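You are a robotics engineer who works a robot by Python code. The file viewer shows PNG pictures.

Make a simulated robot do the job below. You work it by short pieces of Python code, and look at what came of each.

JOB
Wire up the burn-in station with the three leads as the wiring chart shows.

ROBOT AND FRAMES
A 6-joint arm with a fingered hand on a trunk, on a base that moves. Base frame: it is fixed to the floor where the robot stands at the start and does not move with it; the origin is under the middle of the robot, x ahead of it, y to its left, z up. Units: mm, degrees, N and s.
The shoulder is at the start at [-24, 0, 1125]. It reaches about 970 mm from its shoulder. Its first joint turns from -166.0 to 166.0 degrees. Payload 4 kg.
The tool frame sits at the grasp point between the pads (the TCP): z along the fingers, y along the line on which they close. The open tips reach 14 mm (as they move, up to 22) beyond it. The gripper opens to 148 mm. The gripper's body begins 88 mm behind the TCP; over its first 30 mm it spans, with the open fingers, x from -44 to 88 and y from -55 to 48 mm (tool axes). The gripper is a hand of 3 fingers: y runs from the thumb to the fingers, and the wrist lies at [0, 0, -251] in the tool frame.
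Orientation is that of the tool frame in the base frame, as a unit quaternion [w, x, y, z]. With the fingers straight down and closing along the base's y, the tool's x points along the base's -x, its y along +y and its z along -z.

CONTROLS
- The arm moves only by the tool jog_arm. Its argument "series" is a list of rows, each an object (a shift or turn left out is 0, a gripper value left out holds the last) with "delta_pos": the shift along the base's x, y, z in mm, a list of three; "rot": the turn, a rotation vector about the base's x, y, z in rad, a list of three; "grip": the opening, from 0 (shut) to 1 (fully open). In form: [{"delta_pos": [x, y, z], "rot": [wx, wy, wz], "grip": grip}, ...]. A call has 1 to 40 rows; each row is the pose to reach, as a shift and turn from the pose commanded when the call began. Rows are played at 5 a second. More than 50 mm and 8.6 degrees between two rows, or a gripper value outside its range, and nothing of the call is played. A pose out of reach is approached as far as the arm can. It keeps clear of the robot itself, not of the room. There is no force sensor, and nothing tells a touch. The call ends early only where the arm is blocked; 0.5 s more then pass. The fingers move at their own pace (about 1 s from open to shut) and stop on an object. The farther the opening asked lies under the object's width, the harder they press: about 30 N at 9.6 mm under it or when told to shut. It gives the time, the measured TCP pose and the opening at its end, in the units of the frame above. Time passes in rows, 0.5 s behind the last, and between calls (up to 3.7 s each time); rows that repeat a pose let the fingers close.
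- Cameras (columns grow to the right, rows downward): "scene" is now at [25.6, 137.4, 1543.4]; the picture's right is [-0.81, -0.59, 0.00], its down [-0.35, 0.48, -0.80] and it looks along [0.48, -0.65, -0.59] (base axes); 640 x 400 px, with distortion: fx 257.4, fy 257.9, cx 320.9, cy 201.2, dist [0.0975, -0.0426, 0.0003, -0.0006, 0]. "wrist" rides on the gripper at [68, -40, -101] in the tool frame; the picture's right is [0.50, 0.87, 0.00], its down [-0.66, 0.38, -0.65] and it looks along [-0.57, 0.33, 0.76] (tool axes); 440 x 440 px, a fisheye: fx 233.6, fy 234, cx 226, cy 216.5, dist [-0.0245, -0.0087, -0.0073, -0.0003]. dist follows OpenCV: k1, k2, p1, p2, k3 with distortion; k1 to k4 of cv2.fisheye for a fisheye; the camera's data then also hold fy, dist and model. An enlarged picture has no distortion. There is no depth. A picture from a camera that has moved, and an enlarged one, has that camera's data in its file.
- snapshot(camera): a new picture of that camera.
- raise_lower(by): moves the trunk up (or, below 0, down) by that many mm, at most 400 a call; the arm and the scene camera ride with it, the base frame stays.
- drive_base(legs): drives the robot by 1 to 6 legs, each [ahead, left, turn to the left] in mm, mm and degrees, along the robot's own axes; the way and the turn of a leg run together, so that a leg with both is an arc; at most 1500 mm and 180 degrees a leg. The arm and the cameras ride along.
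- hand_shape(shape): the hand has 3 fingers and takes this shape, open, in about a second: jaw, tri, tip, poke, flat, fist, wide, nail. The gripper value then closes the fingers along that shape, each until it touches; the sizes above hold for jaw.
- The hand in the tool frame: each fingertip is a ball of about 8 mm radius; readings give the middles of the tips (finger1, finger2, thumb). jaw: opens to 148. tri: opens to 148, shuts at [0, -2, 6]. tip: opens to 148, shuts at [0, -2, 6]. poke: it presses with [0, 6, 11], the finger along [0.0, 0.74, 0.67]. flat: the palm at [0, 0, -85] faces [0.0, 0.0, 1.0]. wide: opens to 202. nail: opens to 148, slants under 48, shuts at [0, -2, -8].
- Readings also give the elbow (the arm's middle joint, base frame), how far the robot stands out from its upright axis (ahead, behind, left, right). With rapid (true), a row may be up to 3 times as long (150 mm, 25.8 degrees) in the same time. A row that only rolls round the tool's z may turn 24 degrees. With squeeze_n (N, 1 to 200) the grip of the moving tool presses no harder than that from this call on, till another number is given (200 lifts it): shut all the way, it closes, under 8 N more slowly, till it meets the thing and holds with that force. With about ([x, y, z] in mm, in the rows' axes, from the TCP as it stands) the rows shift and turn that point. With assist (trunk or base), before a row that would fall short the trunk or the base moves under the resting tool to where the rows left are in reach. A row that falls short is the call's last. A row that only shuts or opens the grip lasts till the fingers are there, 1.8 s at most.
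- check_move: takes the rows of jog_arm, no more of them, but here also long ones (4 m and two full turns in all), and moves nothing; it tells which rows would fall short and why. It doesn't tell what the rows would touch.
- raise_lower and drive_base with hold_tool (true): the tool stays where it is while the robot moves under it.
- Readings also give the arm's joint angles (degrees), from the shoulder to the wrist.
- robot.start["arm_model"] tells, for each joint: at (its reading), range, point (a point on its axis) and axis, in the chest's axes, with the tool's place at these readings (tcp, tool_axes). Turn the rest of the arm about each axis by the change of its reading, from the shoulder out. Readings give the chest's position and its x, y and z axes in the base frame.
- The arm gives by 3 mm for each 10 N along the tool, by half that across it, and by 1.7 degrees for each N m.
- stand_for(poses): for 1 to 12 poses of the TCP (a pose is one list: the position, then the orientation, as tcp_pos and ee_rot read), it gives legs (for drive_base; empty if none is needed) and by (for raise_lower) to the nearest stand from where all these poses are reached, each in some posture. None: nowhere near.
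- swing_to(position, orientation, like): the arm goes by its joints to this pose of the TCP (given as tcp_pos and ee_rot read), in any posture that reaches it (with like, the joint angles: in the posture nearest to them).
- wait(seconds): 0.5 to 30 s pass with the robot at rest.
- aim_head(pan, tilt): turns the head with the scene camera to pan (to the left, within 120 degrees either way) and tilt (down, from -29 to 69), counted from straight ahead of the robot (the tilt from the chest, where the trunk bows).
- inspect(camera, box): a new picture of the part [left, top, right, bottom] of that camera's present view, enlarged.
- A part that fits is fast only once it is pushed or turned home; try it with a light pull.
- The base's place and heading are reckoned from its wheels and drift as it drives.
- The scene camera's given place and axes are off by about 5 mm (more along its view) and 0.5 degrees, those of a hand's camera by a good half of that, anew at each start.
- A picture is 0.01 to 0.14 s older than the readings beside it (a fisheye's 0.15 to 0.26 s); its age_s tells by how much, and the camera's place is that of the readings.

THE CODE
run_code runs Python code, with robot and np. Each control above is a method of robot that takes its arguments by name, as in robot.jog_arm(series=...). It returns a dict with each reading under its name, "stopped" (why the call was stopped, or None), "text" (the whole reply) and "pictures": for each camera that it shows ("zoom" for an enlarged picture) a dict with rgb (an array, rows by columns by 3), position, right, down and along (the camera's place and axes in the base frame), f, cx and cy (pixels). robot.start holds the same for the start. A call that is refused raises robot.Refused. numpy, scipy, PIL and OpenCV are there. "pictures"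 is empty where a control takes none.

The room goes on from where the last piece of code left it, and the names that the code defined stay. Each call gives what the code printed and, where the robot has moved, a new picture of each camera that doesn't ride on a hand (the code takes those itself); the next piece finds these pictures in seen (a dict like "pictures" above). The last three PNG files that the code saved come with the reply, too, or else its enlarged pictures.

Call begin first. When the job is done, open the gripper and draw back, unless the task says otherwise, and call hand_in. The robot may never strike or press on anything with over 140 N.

Request:
begin()

```text
The code runs in /workdir/runs/start0.
clock: 0.0
tcp_pos: [280.3, -264.2, 1092.5]
ee_rot: [0.0, 0.0, 1.0, -0.001]
width: 148.2
shape: jaw
fingertips: [[71.3, 39.6, 5.6], [-70.5, 40.8, 5.7], [0.6, -82.2, 6.5]]
joint angles: [44.0, 2.2, 0.0, 113.4, 6.2, 59.0, -136.9]
elbow: [60.3, -37.7, 1489.6]
trunk travel left (down, up): [-275.0, 42.0]
robot x, y, heading: [-1.8, 1.5, -0.0]
stands out: [364.0, 278.0, 358.0, 355.0]
chest position: [-54.1, -0.5, 1129.8]
chest axes: [[0.9912, 0.0, -0.1322], [0.0, 1.0, 0.0], [0.1322, 0.0, 0.9912]]
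head pan, tilt: [-53.7, 36.5]
at 0 s; pictures: scene
```

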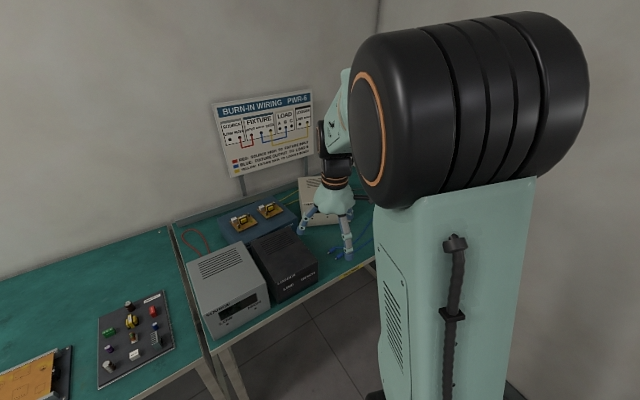

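```python
from PIL import Image
import json
print(robot.start.keys())
print(robot.start['arm_model'])
def save(p,name):
    Image.fromarray(p['rgb']).save(name)
r=robot.inspect(camera='scene',box=[205,85,325,180]); save(r['pictures']['zoom'],'a.png')
print(r['text'])
r=robot.inspect(camera='scene',box=[170,170,390,345]); save(r['pictures']['zoom'],'b.png')
r=robot.snapshot(camera='wrist'); save(r['pictures']['wrist'],'c.png')
print({k:v for k,v in r['pictures']['wrist'].items() if k!='rgb'})
```

```text
dict_keys(['stopped', 'text', 'clock', 'tcp_pos', 'ee_rot', 'width', 'shape', 'fingertips', 'joint angles', 'elbow', 'trunk travel left (down, up)', 'robot x, y, heading', 'stands out', 'chest position', 'chest axes', 'head pan, tilt', 'pictures', 'arm_model'])
{'at': [43.99, 2.24, 0.0, 113.39, 6.15, 59.02, -136.92], 'range': [[-164.0, 164.0], [-84.0, 118.0], [0.0, 0.0], [2.0, 147.0], [-164.0, 164.0], [-115.0, 115.0], [-172.0, 172.0]], 'point': [[30.0, 0.0, -167.5], [30.0, 0.0, 0.0], [33.2, -3.0, 112.2], [67.8, -36.5, 372.6], [151.4, -117.2, 359.1], [303.9, -264.4, 257.4], [313.1, -264.4, 188.0]], 'axis': [[0.0, 0.0, -1.0], [0.6945, 0.7195, 0.0], [0.0, 0.0, 0.0], [0.6945, 0.7195, 0.0], [0.6487, -0.6262, -0.4325], [0.7239, 0.6831, 0.0966], [0.1324, -0.0001, -0.9912]], 'slides': [False, False, False, False, False, False, False], 'tcp': [337.1, -264.4, 9.0], 'tool_axes': [[-0.9912, -0.0001, -0.1324], [-0.0001, 1.0, -0.0001], [0.1324, -0.0001, -0.9912]]}
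4.26 times; it has an f, cx and cy of its own
{'position': array([ 211.2, -302.5, 1195.6]), 'right': array([-4.992e-01,  8.665e-01, -1.000e-04]), 'down': array([0.6557, 0.3779, 0.6537]), 'along': array([ 0.5664,  0.3263, -0.7568]), 'f': 233.6, 'cx': 226.0, 'cy': 216.5, 'fy': 234.0, 'dist': array([-0.0245, -0.0087, -0.0073, -0.0003]), 'model': 'fisheye', 'age_s': 0.177}
at 0 s; pictures: a.png, b.png, c.png
```

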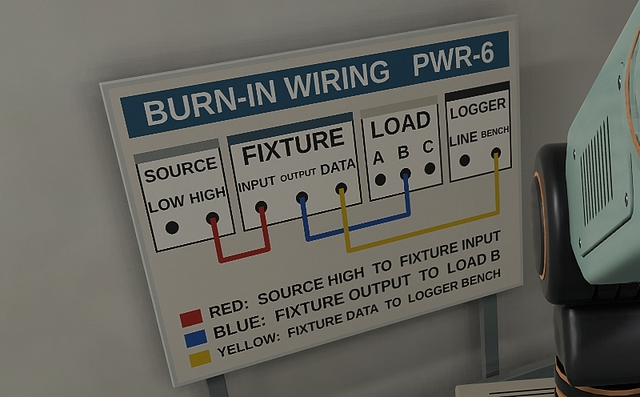

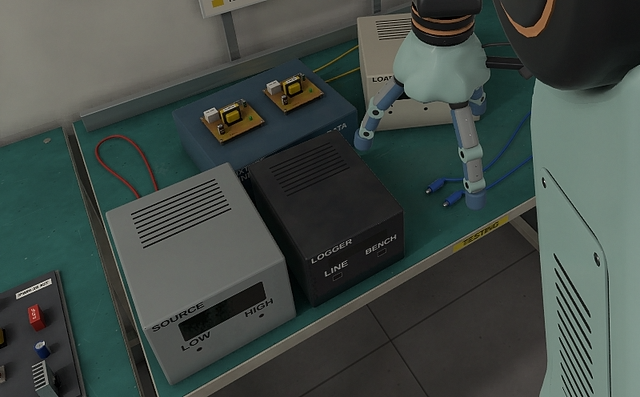

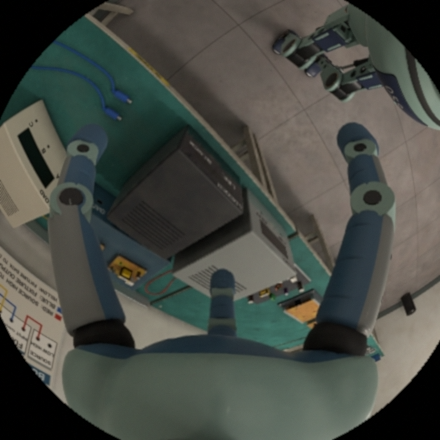

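```python
import cv2
from scipy.spatial.transform import Rotation as Rot
def ray(p,uv):
    uv=np.array(uv,float).reshape(-1,1,2)
    K=np.array([[p['f'],0,p['cx']],[0,p.get('fy',p['f']),p['cy']],[0,0,1]])
    m=p.get('model')
    if m=='fisheye':
        n=cv2.fisheye.undistortPoints(uv,K,np.array(p['dist'],float).reshape(4,1))
    elif 'dist' in p:
        n=cv2.undistortPointsIter(uv,K,np.array(p['dist'],float),None,None,(cv2.TERM_CRITERIA_COUNT|cv2.TERM_CRITERIA_EPS,100,1e-9))
    else:
        n=cv2.undistortPoints(uv,K,None)
    n=n.reshape(-1,2)
    d=n[:,:1]*np.array(p['right'])+n[:,1:]*np.array(p['down'])+np.array(p['along'])
    d/=np.linalg.norm(d,axis=1,keepdims=True)
    return d[0] if len(d)==1 else d
def proj(p,X):
    X=np.array(X,float).reshape(-1,3)-np.array(p['position'])
    c=np.stack([X@np.array(p['right']),X@np.array(p['down']),X@np.array(p['along'])],1)
    K=np.array([[p['f'],0,p['cx']],[0,p.get('fy',p['f']),p['cy']],[0,0,1]])
    if p.get('model')=='fisheye':
        uv,_=cv2.fisheye.projectPoints(c.reshape(-1,1,3),np.zeros(3),np.zeros(3),K,np.array(p['dist'],float).reshape(4,1))
    else:
        uv,_=cv2.projectPoints(c.reshape(-1,1,3),np.zeros(3),np.zeros(3),K,np.array(p['dist'],float) if 'dist' in p else None)
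    uv=uv.reshape(-1,2)
    return uv[0] if len(uv)==1 else uv
def onz(p,uv,z):
    d=ray(p,uv); o=np.array(p['position'])
    if d.ndim==1: return o+d*(z-o[2])/d[2]
    return o+d*((z-o[2])/d[:,2])[:,None]
def tri(*obs):
    A=np.zeros((3,3));b=np.zeros(3);L=[]
    for p,uv in obs:
        d=ray(p,uv);o=np.array(p['position']);M=np.eye(3)-np.outer(d,d);A+=M;b+=M@o;L.append((M,o))
    X=np.linalg.solve(A,b)
    return X,[round(float(np.linalg.norm(M@(X-o))),1) for M,o in L]
np.set_printoptions(precision=1,suppress=True)
S0=robot.start['pictures']['scene']
W0=r['pictures']['wrist']
print({k:v for k,v in S0.items() if k!='rgb'})
for name,a,b in [('plug1',(318,251),(127,100)),('plug2',(323,257),(117,117)),('logger top front right',(308,262),(190,130))]:
    print(name,tri((S0,a),(W0,b)))
r=robot.aim_head(pan=0,tilt=35)
print(r['text'])
```

```text
{'position': array([  25.6,  137.4, 1543.4]), 'right': array([-0.8, -0.6,  0. ]), 'down': array([-0.4,  0.5, -0.8]), 'along': array([ 0.5, -0.6, -0.6]), 'f': 257.4, 'cx': 320.9, 'cy': 201.2, 'fy': 257.9, 'dist': array([ 0.1, -0. ,  0. , -0. ,  0. ]), 'model': 'radial', 'age_s': 0.024}
plug1 (array([ 389.9, -401.5,  818.8]), [38.0, 38.0])
plug2 (array([ 442. , -451.4,  719.6]), [5.2, 5.2])
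logger top front right (array([ 357.6, -285.2,  889.5]), [27.2, 27.2])
clock: 1.6
tcp_pos: [280.3, -264.2, 1092.5]
ee_rot: [0.0, 0.0, 1.0, -0.001]
width: 148.2
shape: jaw
fingertips: [[71.3, 39.6, 5.6], [-70.5, 40.8, 5.7], [0.6, -82.2, 6.5]]
joint angles: [44.0, 2.2, 0.0, 113.4, 6.2, 59.0, -136.9]
elbow: [60.3, -37.7, 1489.6]
trunk travel left (down, up): [-275.0, 42.0]
robot x, y, heading: [-1.8, 1.5, -0.0]
stands out: [364.0, 278.0, 335.0, 355.0]
chest position: [-54.1, -0.5, 1129.8]
chest axes: [[0.9912, 0.0, -0.1322], [0.0, 1.0, 0.0], [0.1322, 0.0, 0.9912]]
head pan, tilt: [-0.1, 35.0]
at 2 s; pictures: scene
```

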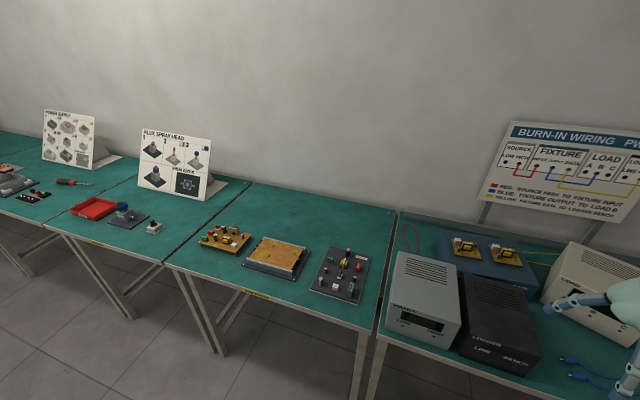

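```python
S1=seen['scene']
print({k:v for k,v in S1.items() if k!='rgb'})
for z in (720,750,780,800):
    print(z,onz(S1,[(165,264),(372,333),(378,336),(560,400),(398,211)],z).round(0).tolist(), onz(S0,[(212,352),(372,259),(170,224)],z).round(0).tolist())
r=robot.inspect(camera='scene',box=[370,190,640,400]); save(r['pictures']['zoom'],'a.png')
r=robot.aim_head(pan=-35,tilt=45)
```

```text
{'position': array([  63.3,  209.8, 1545.8]), 'right': array([-0., -1.,  0.]), 'down': array([-0.6,  0. , -0.8]), 'along': array([ 0.8, -0. , -0.6]), 'f': 257.4, 'cx': 320.9, 'cy': 201.2, 'fy': 257.9, 'dist': array([ 0.1, -0. ,  0. , -0. ,  0. ]), 'model': 'radial', 'age_s': 0.049}
720 [[802.0, 840.0, 720.0], [511.0, 46.0, 720.0], [502.0, 29.0, 720.0], [344.0, -412.0, 720.0], [1153.0, -199.0, 720.0]] [[502.0, 30.0, 720.0], [280.0, -563.0, 720.0], [1148.0, -197.0, 720.0]]
750 [[775.0, 817.0, 750.0], [495.0, 52.0, 750.0], [486.0, 35.0, 750.0], [334.0, -390.0, 750.0], [1113.0, -184.0, 750.0]] [[485.0, 34.0, 750.0], [271.0, -538.0, 750.0], [1107.0, -185.0, 750.0]]
780 [[748.0, 794.0, 780.0], [479.0, 58.0, 780.0], [470.0, 42.0, 780.0], [324.0, -367.0, 780.0], [1073.0, -169.0, 780.0]] [[467.0, 37.0, 780.0], [261.0, -512.0, 780.0], [1067.0, -173.0, 780.0]]
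800 [[730.0, 779.0, 800.0], [468.0, 62.0, 800.0], [460.0, 46.0, 800.0], [317.0, -352.0, 800.0], [1047.0, -159.0, 800.0]] [[456.0, 40.0, 800.0], [255.0, -495.0, 800.0], [1039.0, -165.0, 800.0]]
at 3 s; pictures: scene, a.png
```

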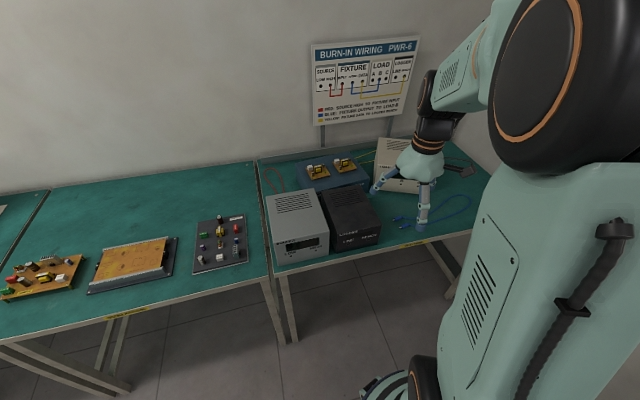

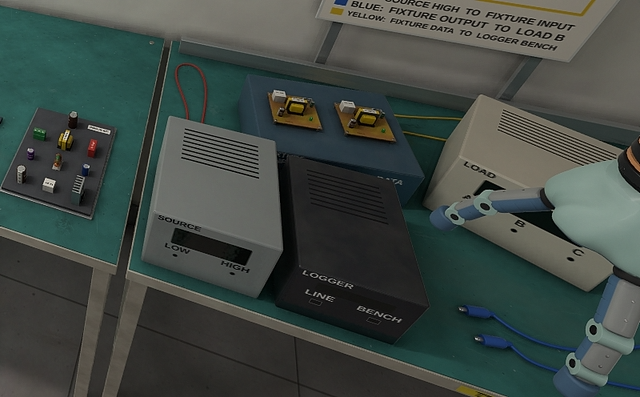

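```python
S2=seen['scene']
def q2R(q): return Rot.from_quat([q[1],q[2],q[3],q[0]]).as_matrix()
def R2q(R):
    x,y,z,w=Rot.from_matrix(R).as_quat(); return [float(w),float(x),float(y),float(z)]
ST={'last':r}
def upd(r):
    if 'tcp_pos' in r: ST['last']=r
    return r
def pose():
    r=ST['last']; return np.array(r['tcp_pos'],float),q2R(r['ee_rot'])
def brief(r=None):
    r=r or ST['last']
    print('t',r['clock'],'tcp',r['tcp_pos'],'q',r['ee_rot'],'w',r['width'],'j',r['joint angles'],'stopped',r['stopped'])
def rows_to(p0,R0,p1,R1,step=40,ang=7,pbase=None,Rbase=None,grip=None):
    pbase=p0 if pbase is None else pbase; Rbase=R0 if Rbase is None else Rbase
    rv=Rot.from_matrix(R1@R0.T).as_rotvec()
    n=int(max(1,np.ceil(np.linalg.norm(p1-p0)/step),np.ceil(np.degrees(np.linalg.norm(rv))/ang)))
    rows=[]
    for i in range(1,n+1):
        t=i/n
        R=Rot.from_rotvec(rv*t).as_matrix()@R0
        row={'delta_pos':[float(x) for x in (p0+(p1-p0)*t-pbase)],'rot':[float(x) for x in Rot.from_matrix(R@Rbase.T).as_rotvec()]}
        if grip is not None: row['grip']=float(grip)
        rows.append(row)
    return rows
def goto(p=None,R=None,step=40,ang=7,grip=None,check=True,verbose=True,**kw):
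    p0,R0=pose()
    p=p0 if p is None else np.array(p,float); R=R0 if R is None else R
    rows=rows_to(p0,R0,p,R,step,ang,grip=grip)
    if len(rows)>40:
        rv=Rot.from_matrix(R@R0.T).as_rotvec()
        goto((p0+p)/2,Rot.from_rotvec(rv/2).as_matrix()@R0,step,ang,grip,check,verbose,**kw)
        return goto(p,R,step,ang,grip,check,verbose,**kw)
    r=upd(robot.jog_arm(series=rows,**kw))
    if verbose: brief(r)
    if r['stopped']: print(r['text'])
    return r
def chk(p,R=None):
    p0,R0=pose(); R=R0 if R is None else R
    rows=rows_to(p0,R0,np.array(p,float),R,100,15)
    r=robot.check_move(series=rows); print(r['text']); return r
TH=np.radians(-20.5)
def Rz(deg): return Rot.from_euler('z',deg,degrees=True).as_matrix()
def Rx(deg): return Rot.from_euler('x',deg,degrees=True).as_matrix()
def Ry(deg): return Rot.from_euler('y',deg,degrees=True).as_matrix()
RD=np.array([[-1,0,0],[0,1,0],[0,0,-1.]])
c=chk([520,-330,1150],RD)
print(c.keys())
```

```text
every row is in reach
fingertips at the last pose, as now bent (base frame): [[450.0, -289.0, 1145.0], [592.0, -289.0, 1145.0], [521.0, -412.0, 1145.0]]
dict_keys(['stopped', 'text', 'every row is in reach', 'fingertips at the last pose, as now bent (base frame)', 'pictures'])
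at 3 s; pictures: scene
```

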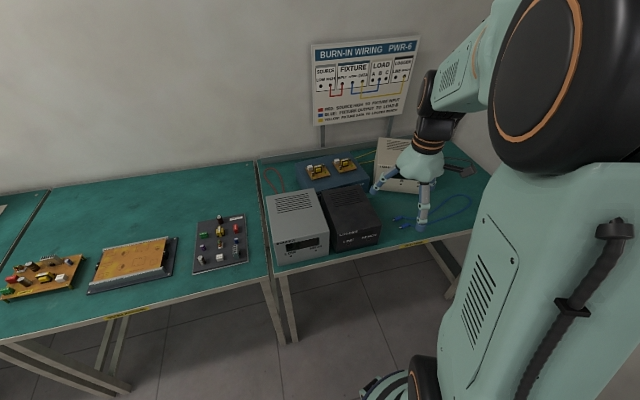

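```python
goto([560,-400,1130],Ry(20)@Rz(-30)@RD)
r=robot.snapshot(camera='wrist'); W1=r['pictures']['wrist']; 
Image.fromarray(W1['rgb']).resize((880,880),Image.LANCZOS).save('a.png')
print({k:v for k,v in W1.items() if k!='rgb'})
```

```text
t 5.2 tcp [489.7, -365.6, 1122.5] q [-0.124, 0.193, 0.973, -0.032] w 148.2 j [33.8, 56.4, 0.0, 16.4, -5.0, 112.6, -103.0] stopped None
{'position': array([ 438.7, -373.5, 1241.9]), 'right': array([-0.1,  1. ,  0. ]), 'down': array([0.9, 0.1, 0.4]), 'along': array([ 0.4,  0.1, -0.9]), 'f': 233.6, 'cx': 226.0, 'cy': 216.5, 'fy': 234.0, 'dist': array([-0., -0., -0., -0.]), 'model': 'fisheye', 'age_s': 0.169}
at 5 s; pictures: scene, a.png
```

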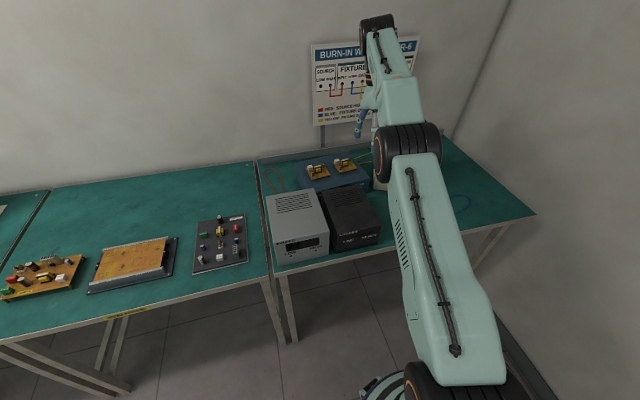

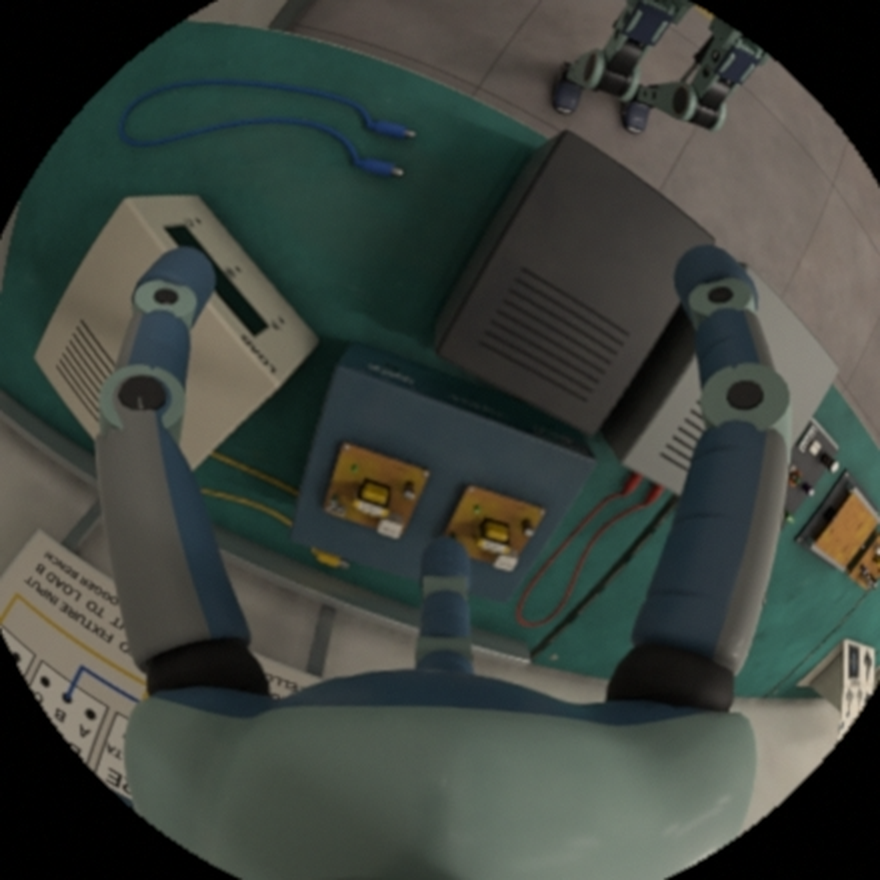

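```python
print(ST['last']['text'])
def insp(cam,box,name=None):
    r=robot.inspect(camera=cam,box=[int(b) for b in box]); p=r['pictures']['zoom']
    if name: save(p,name)
    return p
Z1=insp('wrist',[150,130,330,310],'a.png')
Z2=insp('wrist',[50,20,230,200],'b.png')
Z3=insp('scene',[250,140,400,270],'c.png')
print(Z1['rgb'].shape,Z3['rgb'].shape,{k:v for k,v in Z1.items() if k!='rgb'})
```

```text
clock: 5.2
tcp_pos: [489.7, -365.6, 1122.5]
ee_rot: [-0.124, 0.193, 0.973, -0.032]
width: 148.2
shape: jaw
fingertips: [[71.3, 39.6, 5.6], [-70.5, 40.8, 5.7], [0.6, -82.2, 6.5]]
joint angles: [33.8, 56.4, 0.0, 16.4, -5.0, 112.6, -103.0]
elbow: [271.9, -183.8, 1264.1]
out of reach, approached as far as the arm can: row 7 (row 7: joint 5 at its end (1 is at the shoulder); short by 40.0 mm and 5.0 degrees)
joints allow a turn about the tool's z of: [270.0, -70.0]
trunk travel left (down, up): [-275.0, 42.0]
robot x, y, heading: [-1.9, 1.5, -0.0]
stands out: [616.0, 278.0, 361.0, 454.0]
chest position: [-54.1, -0.5, 1129.8]
chest axes: [[0.9912, 0.0, -0.1323], [0.0, 1.0, 0.0], [0.1323, 0.0, 0.9912]]
head pan, tilt: [-35.0, 45.0]
(440, 440, 3) (397, 640, 3) {'position': array([ 438.7, -373.5, 1241.9]), 'right': array([-0.1,  1. ,  0. ]), 'down': array([0.9, 0.1, 0.4]), 'along': array([ 0.4,  0.1, -0.9]), 'f': 497.5, 'cx': 181.7, 'cy': 210.0, 'age_s': 0.169}
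at 5 s; pictures: a.png, b.png, c.png
```

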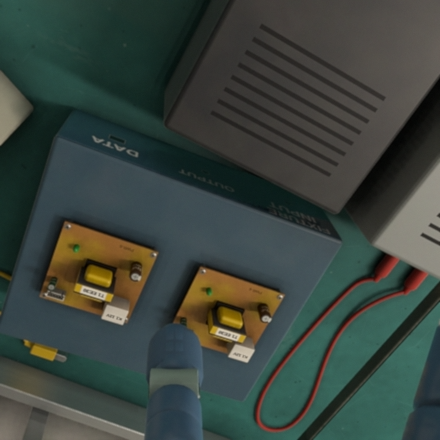

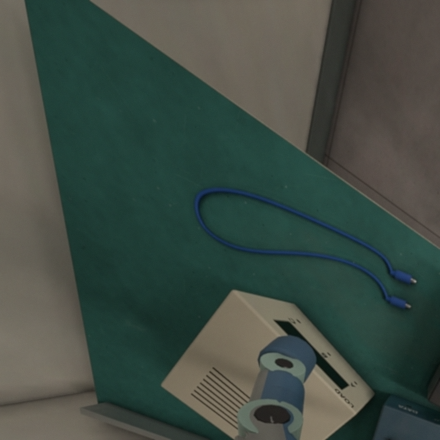

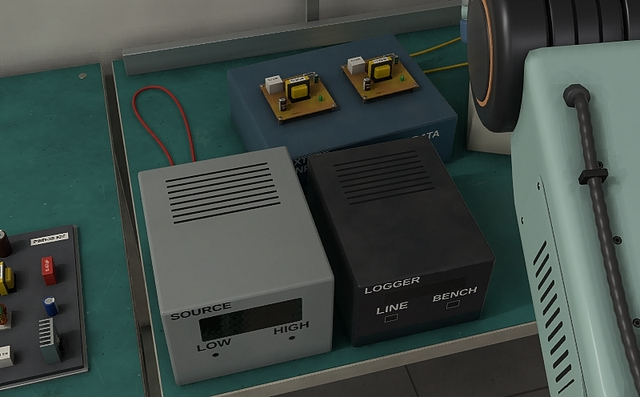

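```python
pts={}
for name,a,b in [('log TBR',(431,139),(165,122)),('log TBL',(308,157),(333,213)),('fix TFR',(458,115),(54,139)),('fix TBL',(227,70),(243,398)),('src TBR',(286,147),(374,243)),('red loop',(150,87),(272,432))]:
    X,e=tri((Z3,a),(Z1,b)); pts[name]=X; print(name,X,e)
for name,a,b in [('log TFR',(494,261),(568/2,131/2)),('log TFL',(357,287),(712/2,237/2)),('src TFL',(161,313),(837/2,369/2))]:
    X,e=tri((Z3,a),(W1,b)); pts[name]=X; print(name,X,e)
```

```text
log TBR [ 537.  -365.5  902.4] [0.4, 0.4]
log TBL [ 594.4 -227.8  901. ] [2.0, 2.0]
fix TFR [ 569.4 -445.8  878. ] [2.5, 2.5]
fix TBL [ 823.4 -252.6  874.8] [2.8, 2.8]
src TBR [ 602.7 -201.9  925.2] [0.7, 0.7]
red loop [ 944.4 -183.7  804. ] [1.4, 1.4]
log TFR [ 355.9 -293.3  903.8] [1.6, 1.6]
log TFL [ 407.6 -158.8  903.4] [3.8, 3.8]
src TFL [479.   21.4 923.2] [1.2, 1.2]
at 5 s; pictures: none, as the robot has not moved
```

```python
A=Rz(-20.5)
def T(X): return np.array(X,float)@A      # base -> bench (u,v,z)
def B(X): return np.array(X,float)@A.T
for k,v in pts.items(): print(k,T(v))
print('fix',T(onz(Z1,[(54,139),(341,243),(243,398),(0,335)],877)))
print('log',T(onz(Z1,[(165,122),(333,213)],902)))
print('load top',T(onz(Z2,[(233,290),(161,385)],920)))
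print('blue',T(onz(Z2,[(416,282),(393,274),(410,307),(388,299),(197,205)],806)))
print('table',T(onz(Z2,[(90,0),(439,248),(25,0),(97,400)],800)))
print('red',T(onz(Z1,[(392,258),(375,280),(424,270),(405,293)],806)))
print('yellow',T(onz(Z1,[(66,360),(25,345)],806)))
```

```text
log TBR [ 631.  -154.3  902.4]
log TBL [636.5  -5.3 901. ]
fix TFR [ 689.5 -218.2  878. ]
fix TBL [859.7  51.7 874.8]
src TBR [635.2  22.  925.2]
red loop [949.  158.6 804. ]
log TFR [ 436.1 -150.1  903.8]
log TFL [437.3  -6.  903.4]
src TFL [441.1 187.8 923.2]
fix [[ 688.2 -220.2  877. ]
 [ 661.8   29.2  877. ]
 [ 854.4   47.9  877. ]
 [ 887.5 -194.5  877. ]]
log [[ 630.8 -154.6  902. ]
 [ 634.7   -7.6  902. ]]
load top [[ 614.5 -444.9  920. ]
 [ 796.7 -530.2  920. ]]
blue [[ 479.6 -257.1  806. ]
 [ 488.1 -296.7  806. ]
 [ 518.2 -250.7  806. ]
 [ 525.6 -290.6  806. ]
 [ 550.4 -589.6  806. ]]
table [[ 417.  -706.3  800. ]
 [ 418.9 -244.1  800. ]
 [ 452.7 -771.   800. ]
 [ 991.6 -775.5  800. ]]
red [[675.4 130.9 806. ]
 [705.4 132.1 806. ]
 [671.6 170.5 806. ]
 [704.  171.5 806. ]]
yellow [[ 955.5 -116.   806. ]
 [ 955.8 -164.9  806. ]]
at 5 s; pictures: none, as the robot has not moved
```

```python
def ori(yaw=0,tilt=0,roll=0,lean=0):
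    return A@Rz(yaw)@Ry(-tilt)@Rx(lean)@Rz(roll)@RD
def brief(r=None):
    r=r or ST['last']
    print('t',r['clock'],'tcp(bench)',T(r['tcp_pos']),'w',r['width'],'j',r['joint angles'],'stopped',r['stopped'])
    for l in r['text'].split('\n'):
        if not any(l.startswith(k) for k in ['clock','tcp_pos','ee_rot','width','shape','fingertips','joint angles','elbow','joints allow','trunk travel','robot x','stands out','chest','head pan']): print('  !!',l)
def go(uvz=None,R=None,**kw): return goto(None if uvz is None else B(uvz),R,**kw)
def wsnap(name=None,scale=2):
    p=robot.snapshot(camera='wrist')['pictures']['wrist']
    if name: Image.fromarray(p['rgb']).resize((440*scale,440*scale),Image.LANCZOS).save(name)
    return p
def zoom_at(cam,X,half,name=None,ref=None,scale=1):
    ref=ref or robot.snapshot(camera=cam)['pictures'][cam]
    c=proj(ref,B(X)); H,W=ref['rgb'].shape[:2]
    hx=half; hy=half*H/W
    cx=min(max(c[0],hx),W-hx); cy=min(max(c[1],hy),H-hy)
    p=insp(cam,[round(cx-hx),round(cy-hy),round(cx+hx),round(cy+hy)])
    if name:
        im=Image.fromarray(p['rgb'])
        if scale!=1: im=im.resize((im.width*scale,im.height*scale),Image.LANCZOS)
        im.save(name)
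    return p
go([660,-70,1020],ori(0,0,-30))
W2=wsnap('a.png')
Z4=zoom_at('wrist',[680,-90,850],90,'b.png',W2,2)
print(T(W2['position']))
```

```text
t 6.9 tcp(bench) [ 660.   -68.7 1019.6] w 148.2 j [26.5, 51.8, 0.0, 40.5, 3.4, 81.2, -66.3] stopped None
[ 580.3  -68.9 1123.3]
at 7 s; pictures: scene, a.png, b.png
```

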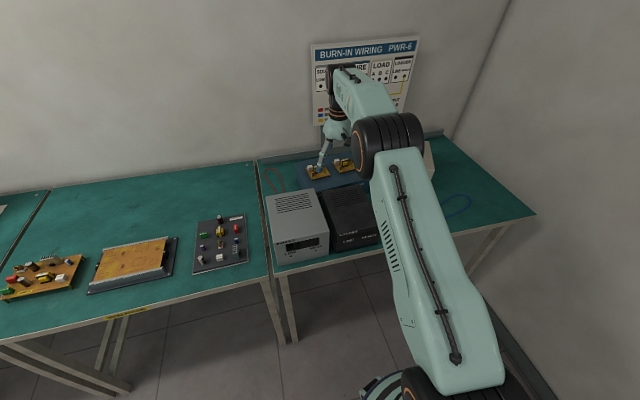

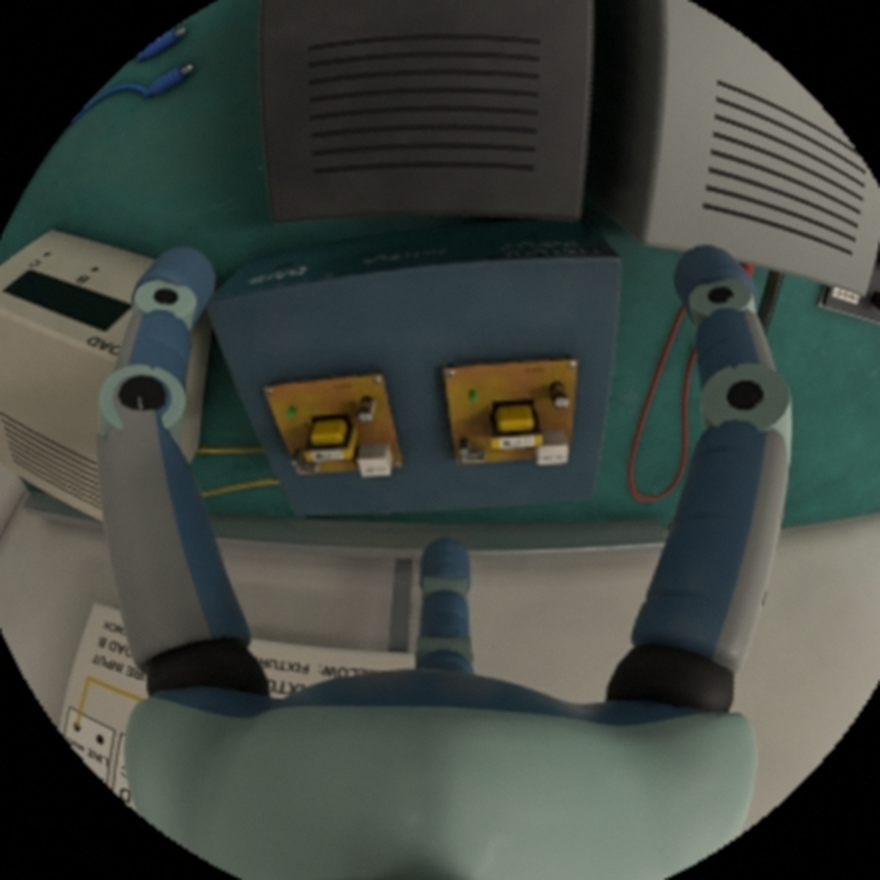

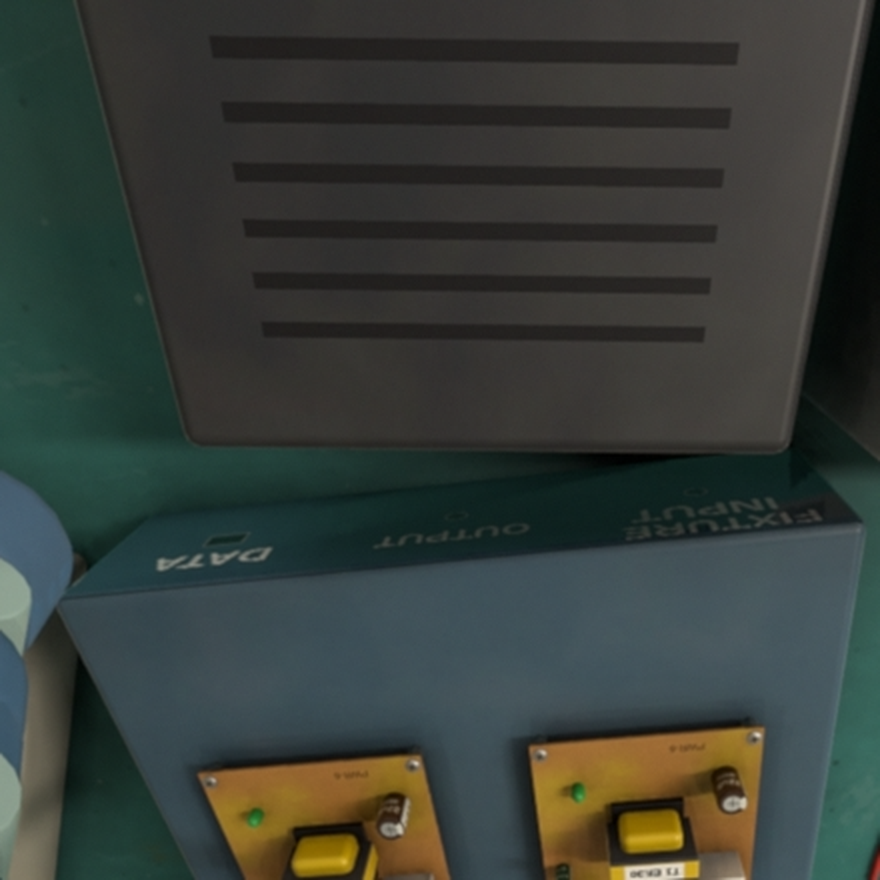

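```python
go([620,-250,1020],ori(0,0,-30))
go([520,-330,930],ori(0,0,-30))
W3=wsnap('a.png')
Z5=zoom_at('wrist',[503,-275,806],40,'b.png',W3,2)
Z6=zoom_at('wrist',[630,-370,850],80,'c.png',W3,2)
```

```text
t 8.4 tcp(bench) [ 618.5 -251.1 1019.2] w 148.2 j [42.6, 52.4, 0.0, 41.7, 5.1, 80.2, -82.8] stopped None
t 9.5 tcp(bench) [ 520.1 -331.9  934.1] w 148.2 j [52.1, 46.8, 0.0, 69.4, 7.2, 59.3, -94.9] stopped None
at 10 s; pictures: scene, a.png, b.png, c.png
```

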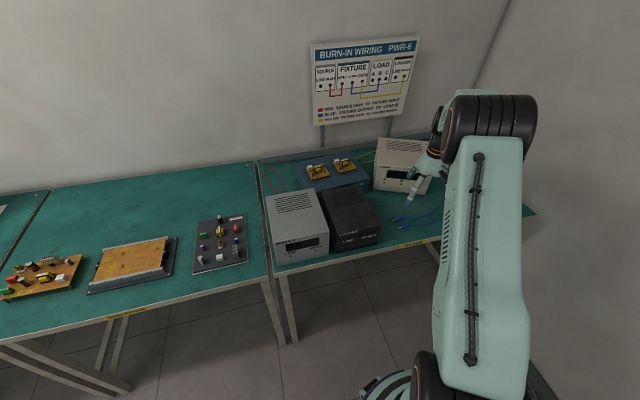

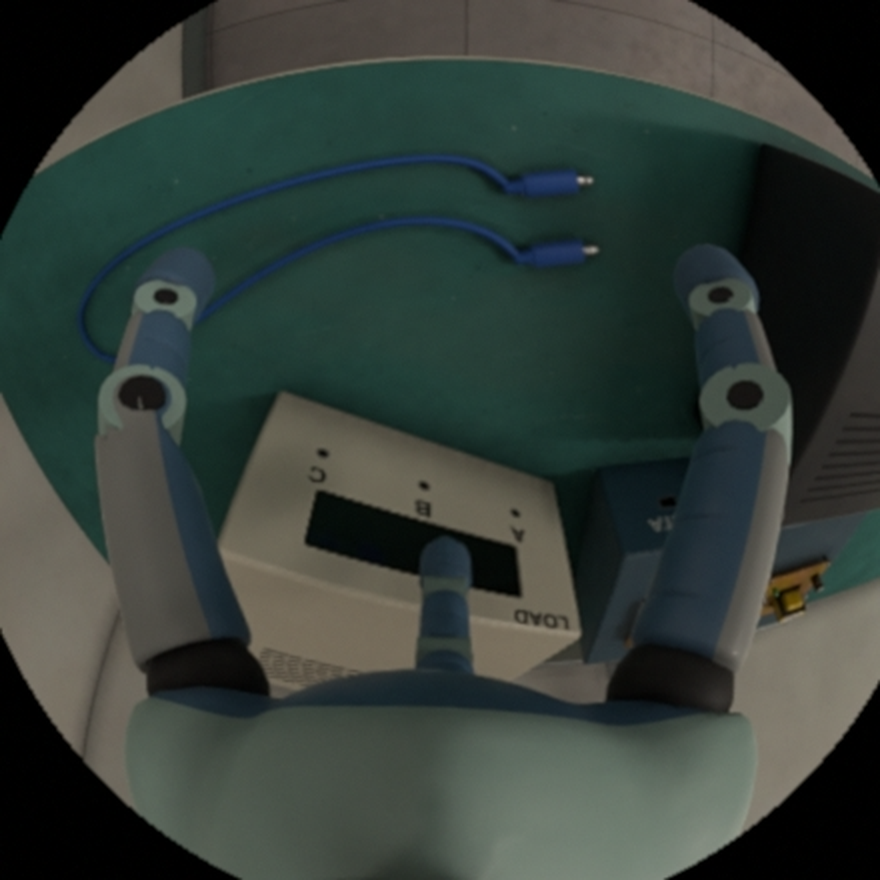

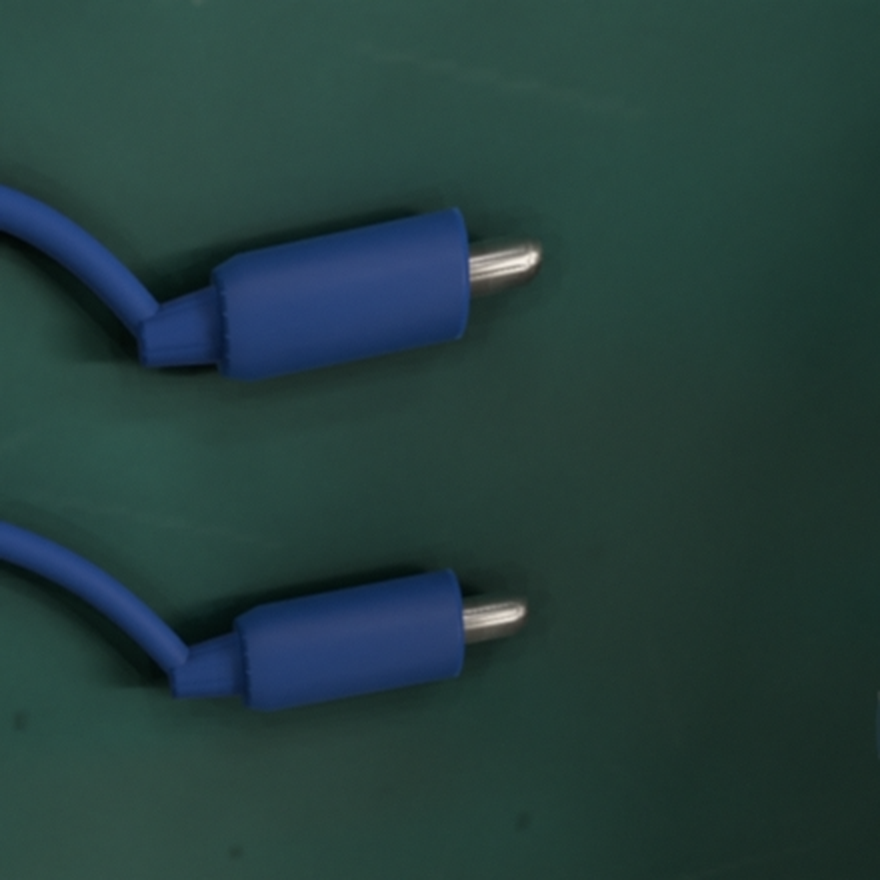

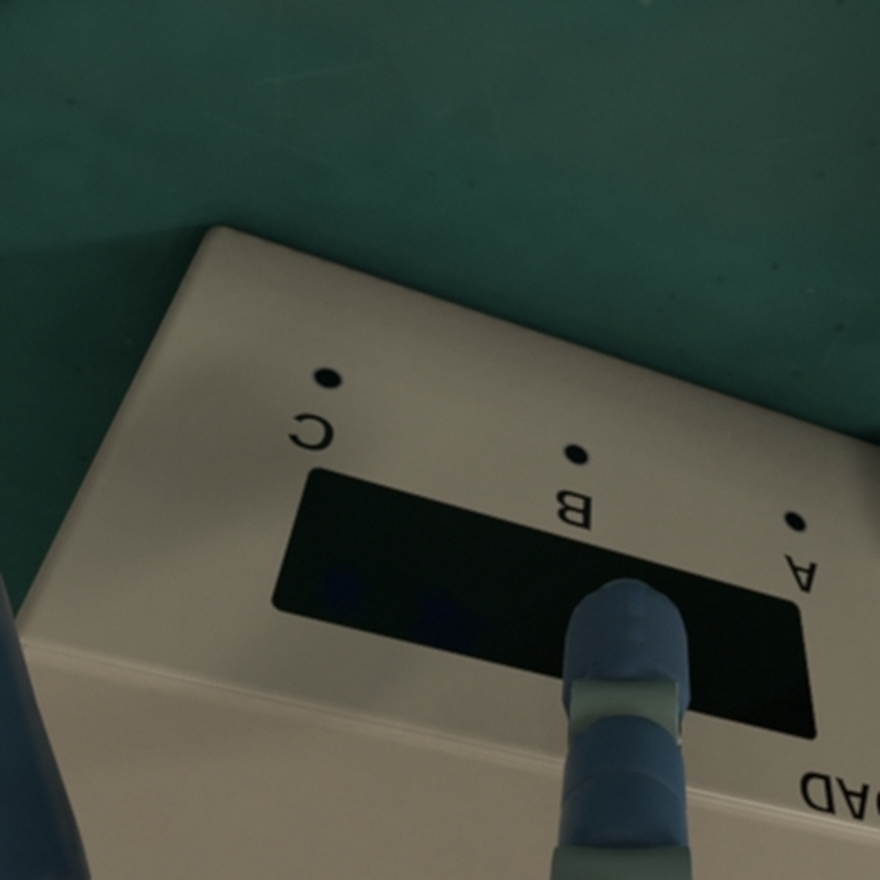

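```python
S3=seen['scene']
Z7=zoom_at('scene',[560,-290,830],53,'a.png',S3,2)
h=lambda *a:(np.array(a,float)+0.5)/2-0.5
for z in (806,):
    P=T(onz(Z5,[h(543,256),h(469,270),h(218,326),h(140,342),h(340,230),h(345,362),h(500,243),h(503,290)],z))
    print(P, np.linalg.norm(P[0]-P[1]),np.linalg.norm(P[1]-P[2]),np.linalg.norm(P[2]-P[3]),np.linalg.norm(P[4]-P[5]),np.linalg.norm(P[6]-P[7]))
```

```text
[[ 476.8 -261.9  806. ]
 [ 478.1 -269.9  806. ]
 [ 483.4 -297.2  806. ]
 [ 484.9 -305.9  806. ]
 [ 474.2 -284.8  806. ]
 [ 487.1 -282.2  806. ]
 [ 475.5 -267.   806. ]
 [ 480.  -265.7  806. ]] 8.027439967344767 27.814359095635083 8.830852043063302 13.06332884157335 4.659816431455959
at 10 s; pictures: a.png
```

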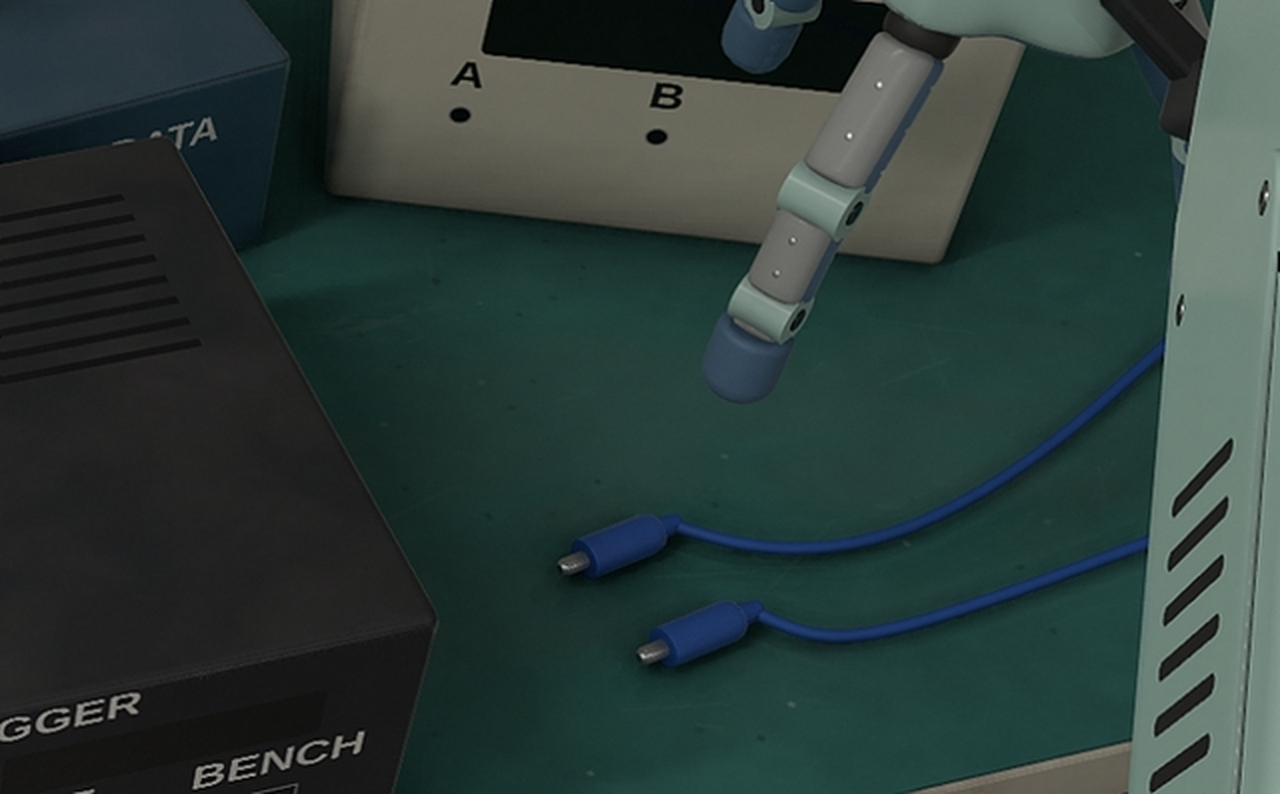

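```python
def t2(name,*obs):
    X,e=tri(*obs); print(name,T(X),e); return T(X)
t2('tip1',(Z5,h(543,256)),(Z7,h(640,656)))
t2('tip2',(Z5,h(528,610)),(Z7,h(561,567)))
t2('rear1',(Z5,h(142,342)),(Z7,h(758,610)))
t2('rear2',(Z5,h(174,675)),(Z7,h(678,523)))
t2('A',(Z6,h(795,521)),(Z7,h(459,115)))
t2('B',(Z6,h(576,454)),(Z7,h(656,137)))
t2('load BFR',(Z6,h(215,226)),(Z7,h(942,264)))
t2('load BFL',(W3,h(555,481)),(Z7,h(330,193)))
t2('spot',(W3,h(514,128)),(Z7,h(792,704)))
t2('spot2',(Z6,h(644,2)),(Z7,h(724,456)))
t2('fixTFR',(W3,h(625,553)),(Z7,h(289,61)),(Z4,h(60,603)))
```

```text
tip1 [ 481.6 -257.8  801.6] [4.8, 4.8]
tip2 [ 521.1 -250.6  799.6] [4.8, 4.8]
rear1 [ 490.2 -302.1  800.2] [4.9, 4.9]
rear2 [ 529.6 -295.1  798.4] [4.9, 4.9]
A [ 698.2 -287.5  829.2] [2.4, 2.4]
B [ 674.6 -350.7  824.7] [2.9, 2.9]
load BFR [ 628.8 -450.4  781.3] [5.3, 5.3]
load BFL [ 709.5 -251.2  789.5] [3.7, 3.7]
spot [ 457.7 -297.9  795.9] [5.3, 5.3]
spot2 [ 558.9 -328.7  789.1] [5.2, 5.2]
fixTFR [ 686.9 -219.   875.9] [3.1, 5.6, 4.0]
at 10 s; pictures: none, as the robot has not moved
```

```python
go([500,-300,1050],ori(0,0,-30))
Rside=ori(90,70,0)
c=chk(B([330,330,1180]),Rside)
```

```text
t 10.8 tcp(bench) [ 502.4 -297.4 1047.4] w 148.2 j [51.2, 34.1, 0.0, 73.0, 6.4, 68.3, -92.6] stopped None
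would fall short: row 5, 6, 7, 8, 9 (row 5: joint 6 at its end (1 is at the shoulder); short by 11.0 mm and 3.0 degrees; another posture of the arm reaches the last pose; with assist the robot looks for a place from which the rows are in reach)
fingertips at the last pose, as now bent (base frame): [[380.0, 190.0, 1110.0], [396.0, 236.0, 1243.0], [503.0, 170.0, 1177.0]]
at 11 s; pictures: scene
```

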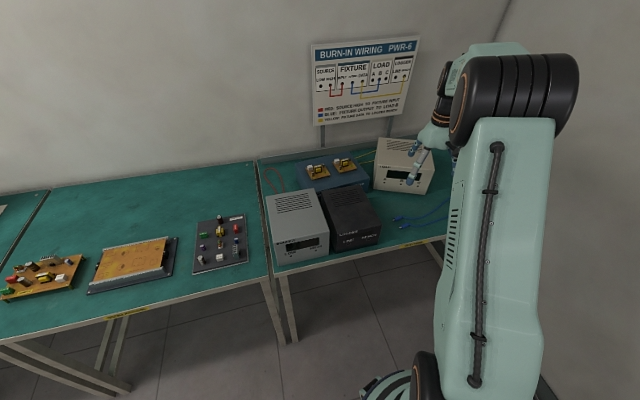

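```python
AM=robot.start['arm_model']
IDX=[0,1,3,4,5,6]
def chest(r=None):
    r=r or ST['last']; return np.array(r['chest position'],float),np.array(r['chest axes'],float).T
def fk(q,ch=None,full=False):
    c,C=ch or chest()
    R=np.eye(3);t=np.zeros(3);pts=[];axs=[]
    for i in IDX:
        ax=np.array(AM['axis'][i],float);ax/=np.linalg.norm(ax);pt=np.array(AM['point'][i],float)
        pts.append(c+C@(R@pt+t));axs.append(C@R@ax)
        Ri=Rot.from_rotvec(ax*np.radians(q[i]-AM['at'][i])).as_matrix()
        t=R@(pt-Ri@pt)+t;R=R@Ri
    p=c+C@(R@np.array(AM['tcp'])+t);Rt=C@R@np.array(AM['tool_axes']).T
    return (p,Rt,pts,axs) if full else (p,Rt)
def ik(p,R,q0=None,ch=None):
    q=np.array(q0 if q0 is not None else ST['last']['joint angles'],float)
    for it in range(200):
        pp,RR,pts,axs=fk(q,ch,True)
        e=np.r_[p-pp,300*Rot.from_matrix(R@RR.T).as_rotvec()]
        if np.linalg.norm(e)<0.05: break
        J=np.array([np.r_[np.cross(a,pp-o),300*a] for a,o in zip(axs,pts)]).T
        dq=np.linalg.solve(J.T@J+100*np.eye(6),J.T@e)
        m=np.abs(dq).max()
        if m>0.15: dq*=0.15/m
        q[IDX]+=np.degrees(dq)
    ok=np.linalg.norm(e)<1 and all(AM['range'][i][0]<=q[i]<=AM['range'][i][1] for i in IDX)
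    return q,ok
p,R=fk(ST['last']['joint angles']); p0,R0=pose(); print(p-p0,np.degrees(Rot.from_matrix(R@R0.T).as_rotvec()))
def path_ik(poses,q=None,ch=None):
    p0,R0=pose() if q is None else fk(q,ch); q=ST['last']['joint angles'] if q is None else q
    for p1,R1 in poses:
        rv=Rot.from_matrix(R1@R0.T).as_rotvec(); allok=True
        for t in np.linspace(0,1,13)[1:]:
            q,ok=ik(p0+(p1-p0)*t,Rot.from_rotvec(rv*t).as_matrix()@R0,q,ch); allok&=ok
        print(T(p1),q,allok); p0,R0=p1,R1
    return q
for R in (ori(0,45,0),ori(0,45,-90),ori(20,30,-90),ori(30,50,-90)):
    path_ik([(B([480,250,1100]),R)])
```

```text
[ 0.9 -0.2  0.9] [0.1 0.  0.1]
[ 480.  250. 1100.] [-19.1   7.6   0.  116.8 -72.5  30.2   8.4] True
[ 480.  250. 1100.] [-19.1   7.6   0.  116.8 -72.5  30.2  98.4] True
[ 480.  250. 1100.] [ -9.5   7.4   0.  108.9 -13.3  27.1  19.9] True
[ 480.  250. 1100.] [  -5.7    3.4    0.   125.6  159.4    7.  -162.6] True
at 11 s; pictures: none, as the robot has not moved
```

```python
go([480,200,1080],ori(0,0,-90))
r=upd(robot.aim_head(pan=-12,tilt=45)); Sx=r['pictures']['scene']
ims=[]
def handpic(half=60):
    p,R=pose()
    z=zoom_at('scene',T(p-40*R[:,2]),half,None,Sx); return z
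for shp,g in [('jaw',1),('jaw',0.1),('nail',0.1),('wide',1),('poke',None),('flat',None)]:
    r=upd(robot.hand_shape(shape=shp))
    if g is not None and g<1: r=upd(robot.jog_arm(series=[{'grip':g}]))
    print(shp,g,r['width'],r['fingertips'])
    ims.append(handpic(75)['rgb'])
Image.fromarray(np.vstack([np.hstack(ims[0:2]),np.hstack(ims[2:4]),np.hstack(ims[4:6])])).save('a.png')
```

```text
t 13.9 tcp(bench) [ 481.   198.1 1078.3] w 148.2 j [-1.9, 21.1, 0.0, 85.4, -0.2, 65.8, 22.0] stopped None
Traceback (most recent call last):
  File "code15", line 3, in <module>
    r=upd(robot.aim_head(pan=-12,tilt=45)); Sx=r['pictures']['scene']
                                               ~~~~~~~~~~~~~^^^^^^^^^
KeyError: 'scene'
at 15 s; pictures: scene
```

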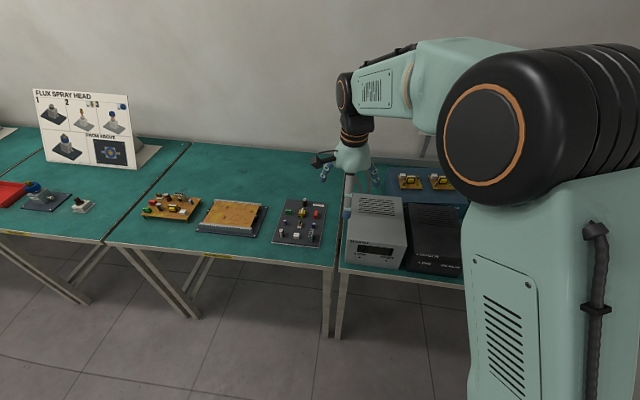

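```python
path_ik([(B([400,300,1100]),ori(0,-35,-90))])
go([400,300,1100],ori(0,-35,-90))
def ssnap(name=None):
    p=robot.snapshot(camera='scene')['pictures']['scene']
    if name: save(p,name)
    return p
Sx=ssnap()
ims=[];HP=[]
def handpic(half=60):
    p,R=pose()
    z=zoom_at('scene',T(p-40*R[:,2]),half,None,Sx); return z
for shp,g in [('jaw',1),('jaw',0.1),('nail',0.1),('wide',1),('poke',None),('flat',None)]:
    r=upd(robot.hand_shape(shape=shp))
    if g is not None and g<1: r=upd(robot.jog_arm(series=[{'grip':g}]))
    print(shp,g,r['width'],r['fingertips'])
    z=handpic(85);HP.append((z,r)); ims.append(z['rgb'][:396,:640])
Image.fromarray(np.vstack([np.hstack(ims[0:2]),np.hstack(ims[2:4]),np.hstack(ims[4:6])])).save('a.png')
```

```text
[ 400.  300. 1100.] [ -8.5  39.7   0.   56.8  15.8 106.7  29.6] True
t 16.8 tcp(bench) [ 399.2  300.  1101.9] w 148.2 j [-8.7, 40.0, 0.0, 56.1, 15.7, 107.5, 30.1] stopped None
jaw 1 148.2 [[71.3, 39.6, 5.6], [-70.5, 40.8, 5.7], [0.6, -82.2, 6.5]]
jaw 0.1 16.8 [[6.2, 1.5, 1.3], [-6.1, 1.4, 1.2], [-0.7, -9.9, 1.8]]
nail 0.1 14.6 [[11.0, 7.2, -9.0], [-10.9, 7.0, -9.6], [-0.6, -14.7, -8.9]]
wide 1 201.5 [[94.2, 54.7, -11.3], [-94.2, 55.0, -9.9], [-0.2, -107.5, -11.9]]
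poke None 0.0 [[14.8, 7.9, -29.9], [-14.5, 7.7, -30.8], [0.7, 4.6, 4.7]]
flat None 142.1 [[13.4, 11.8, 15.2], [-15.9, 8.4, 15.3], [0.8, 32.4, -10.1]]
at 29 s; pictures: scene, a.png
```

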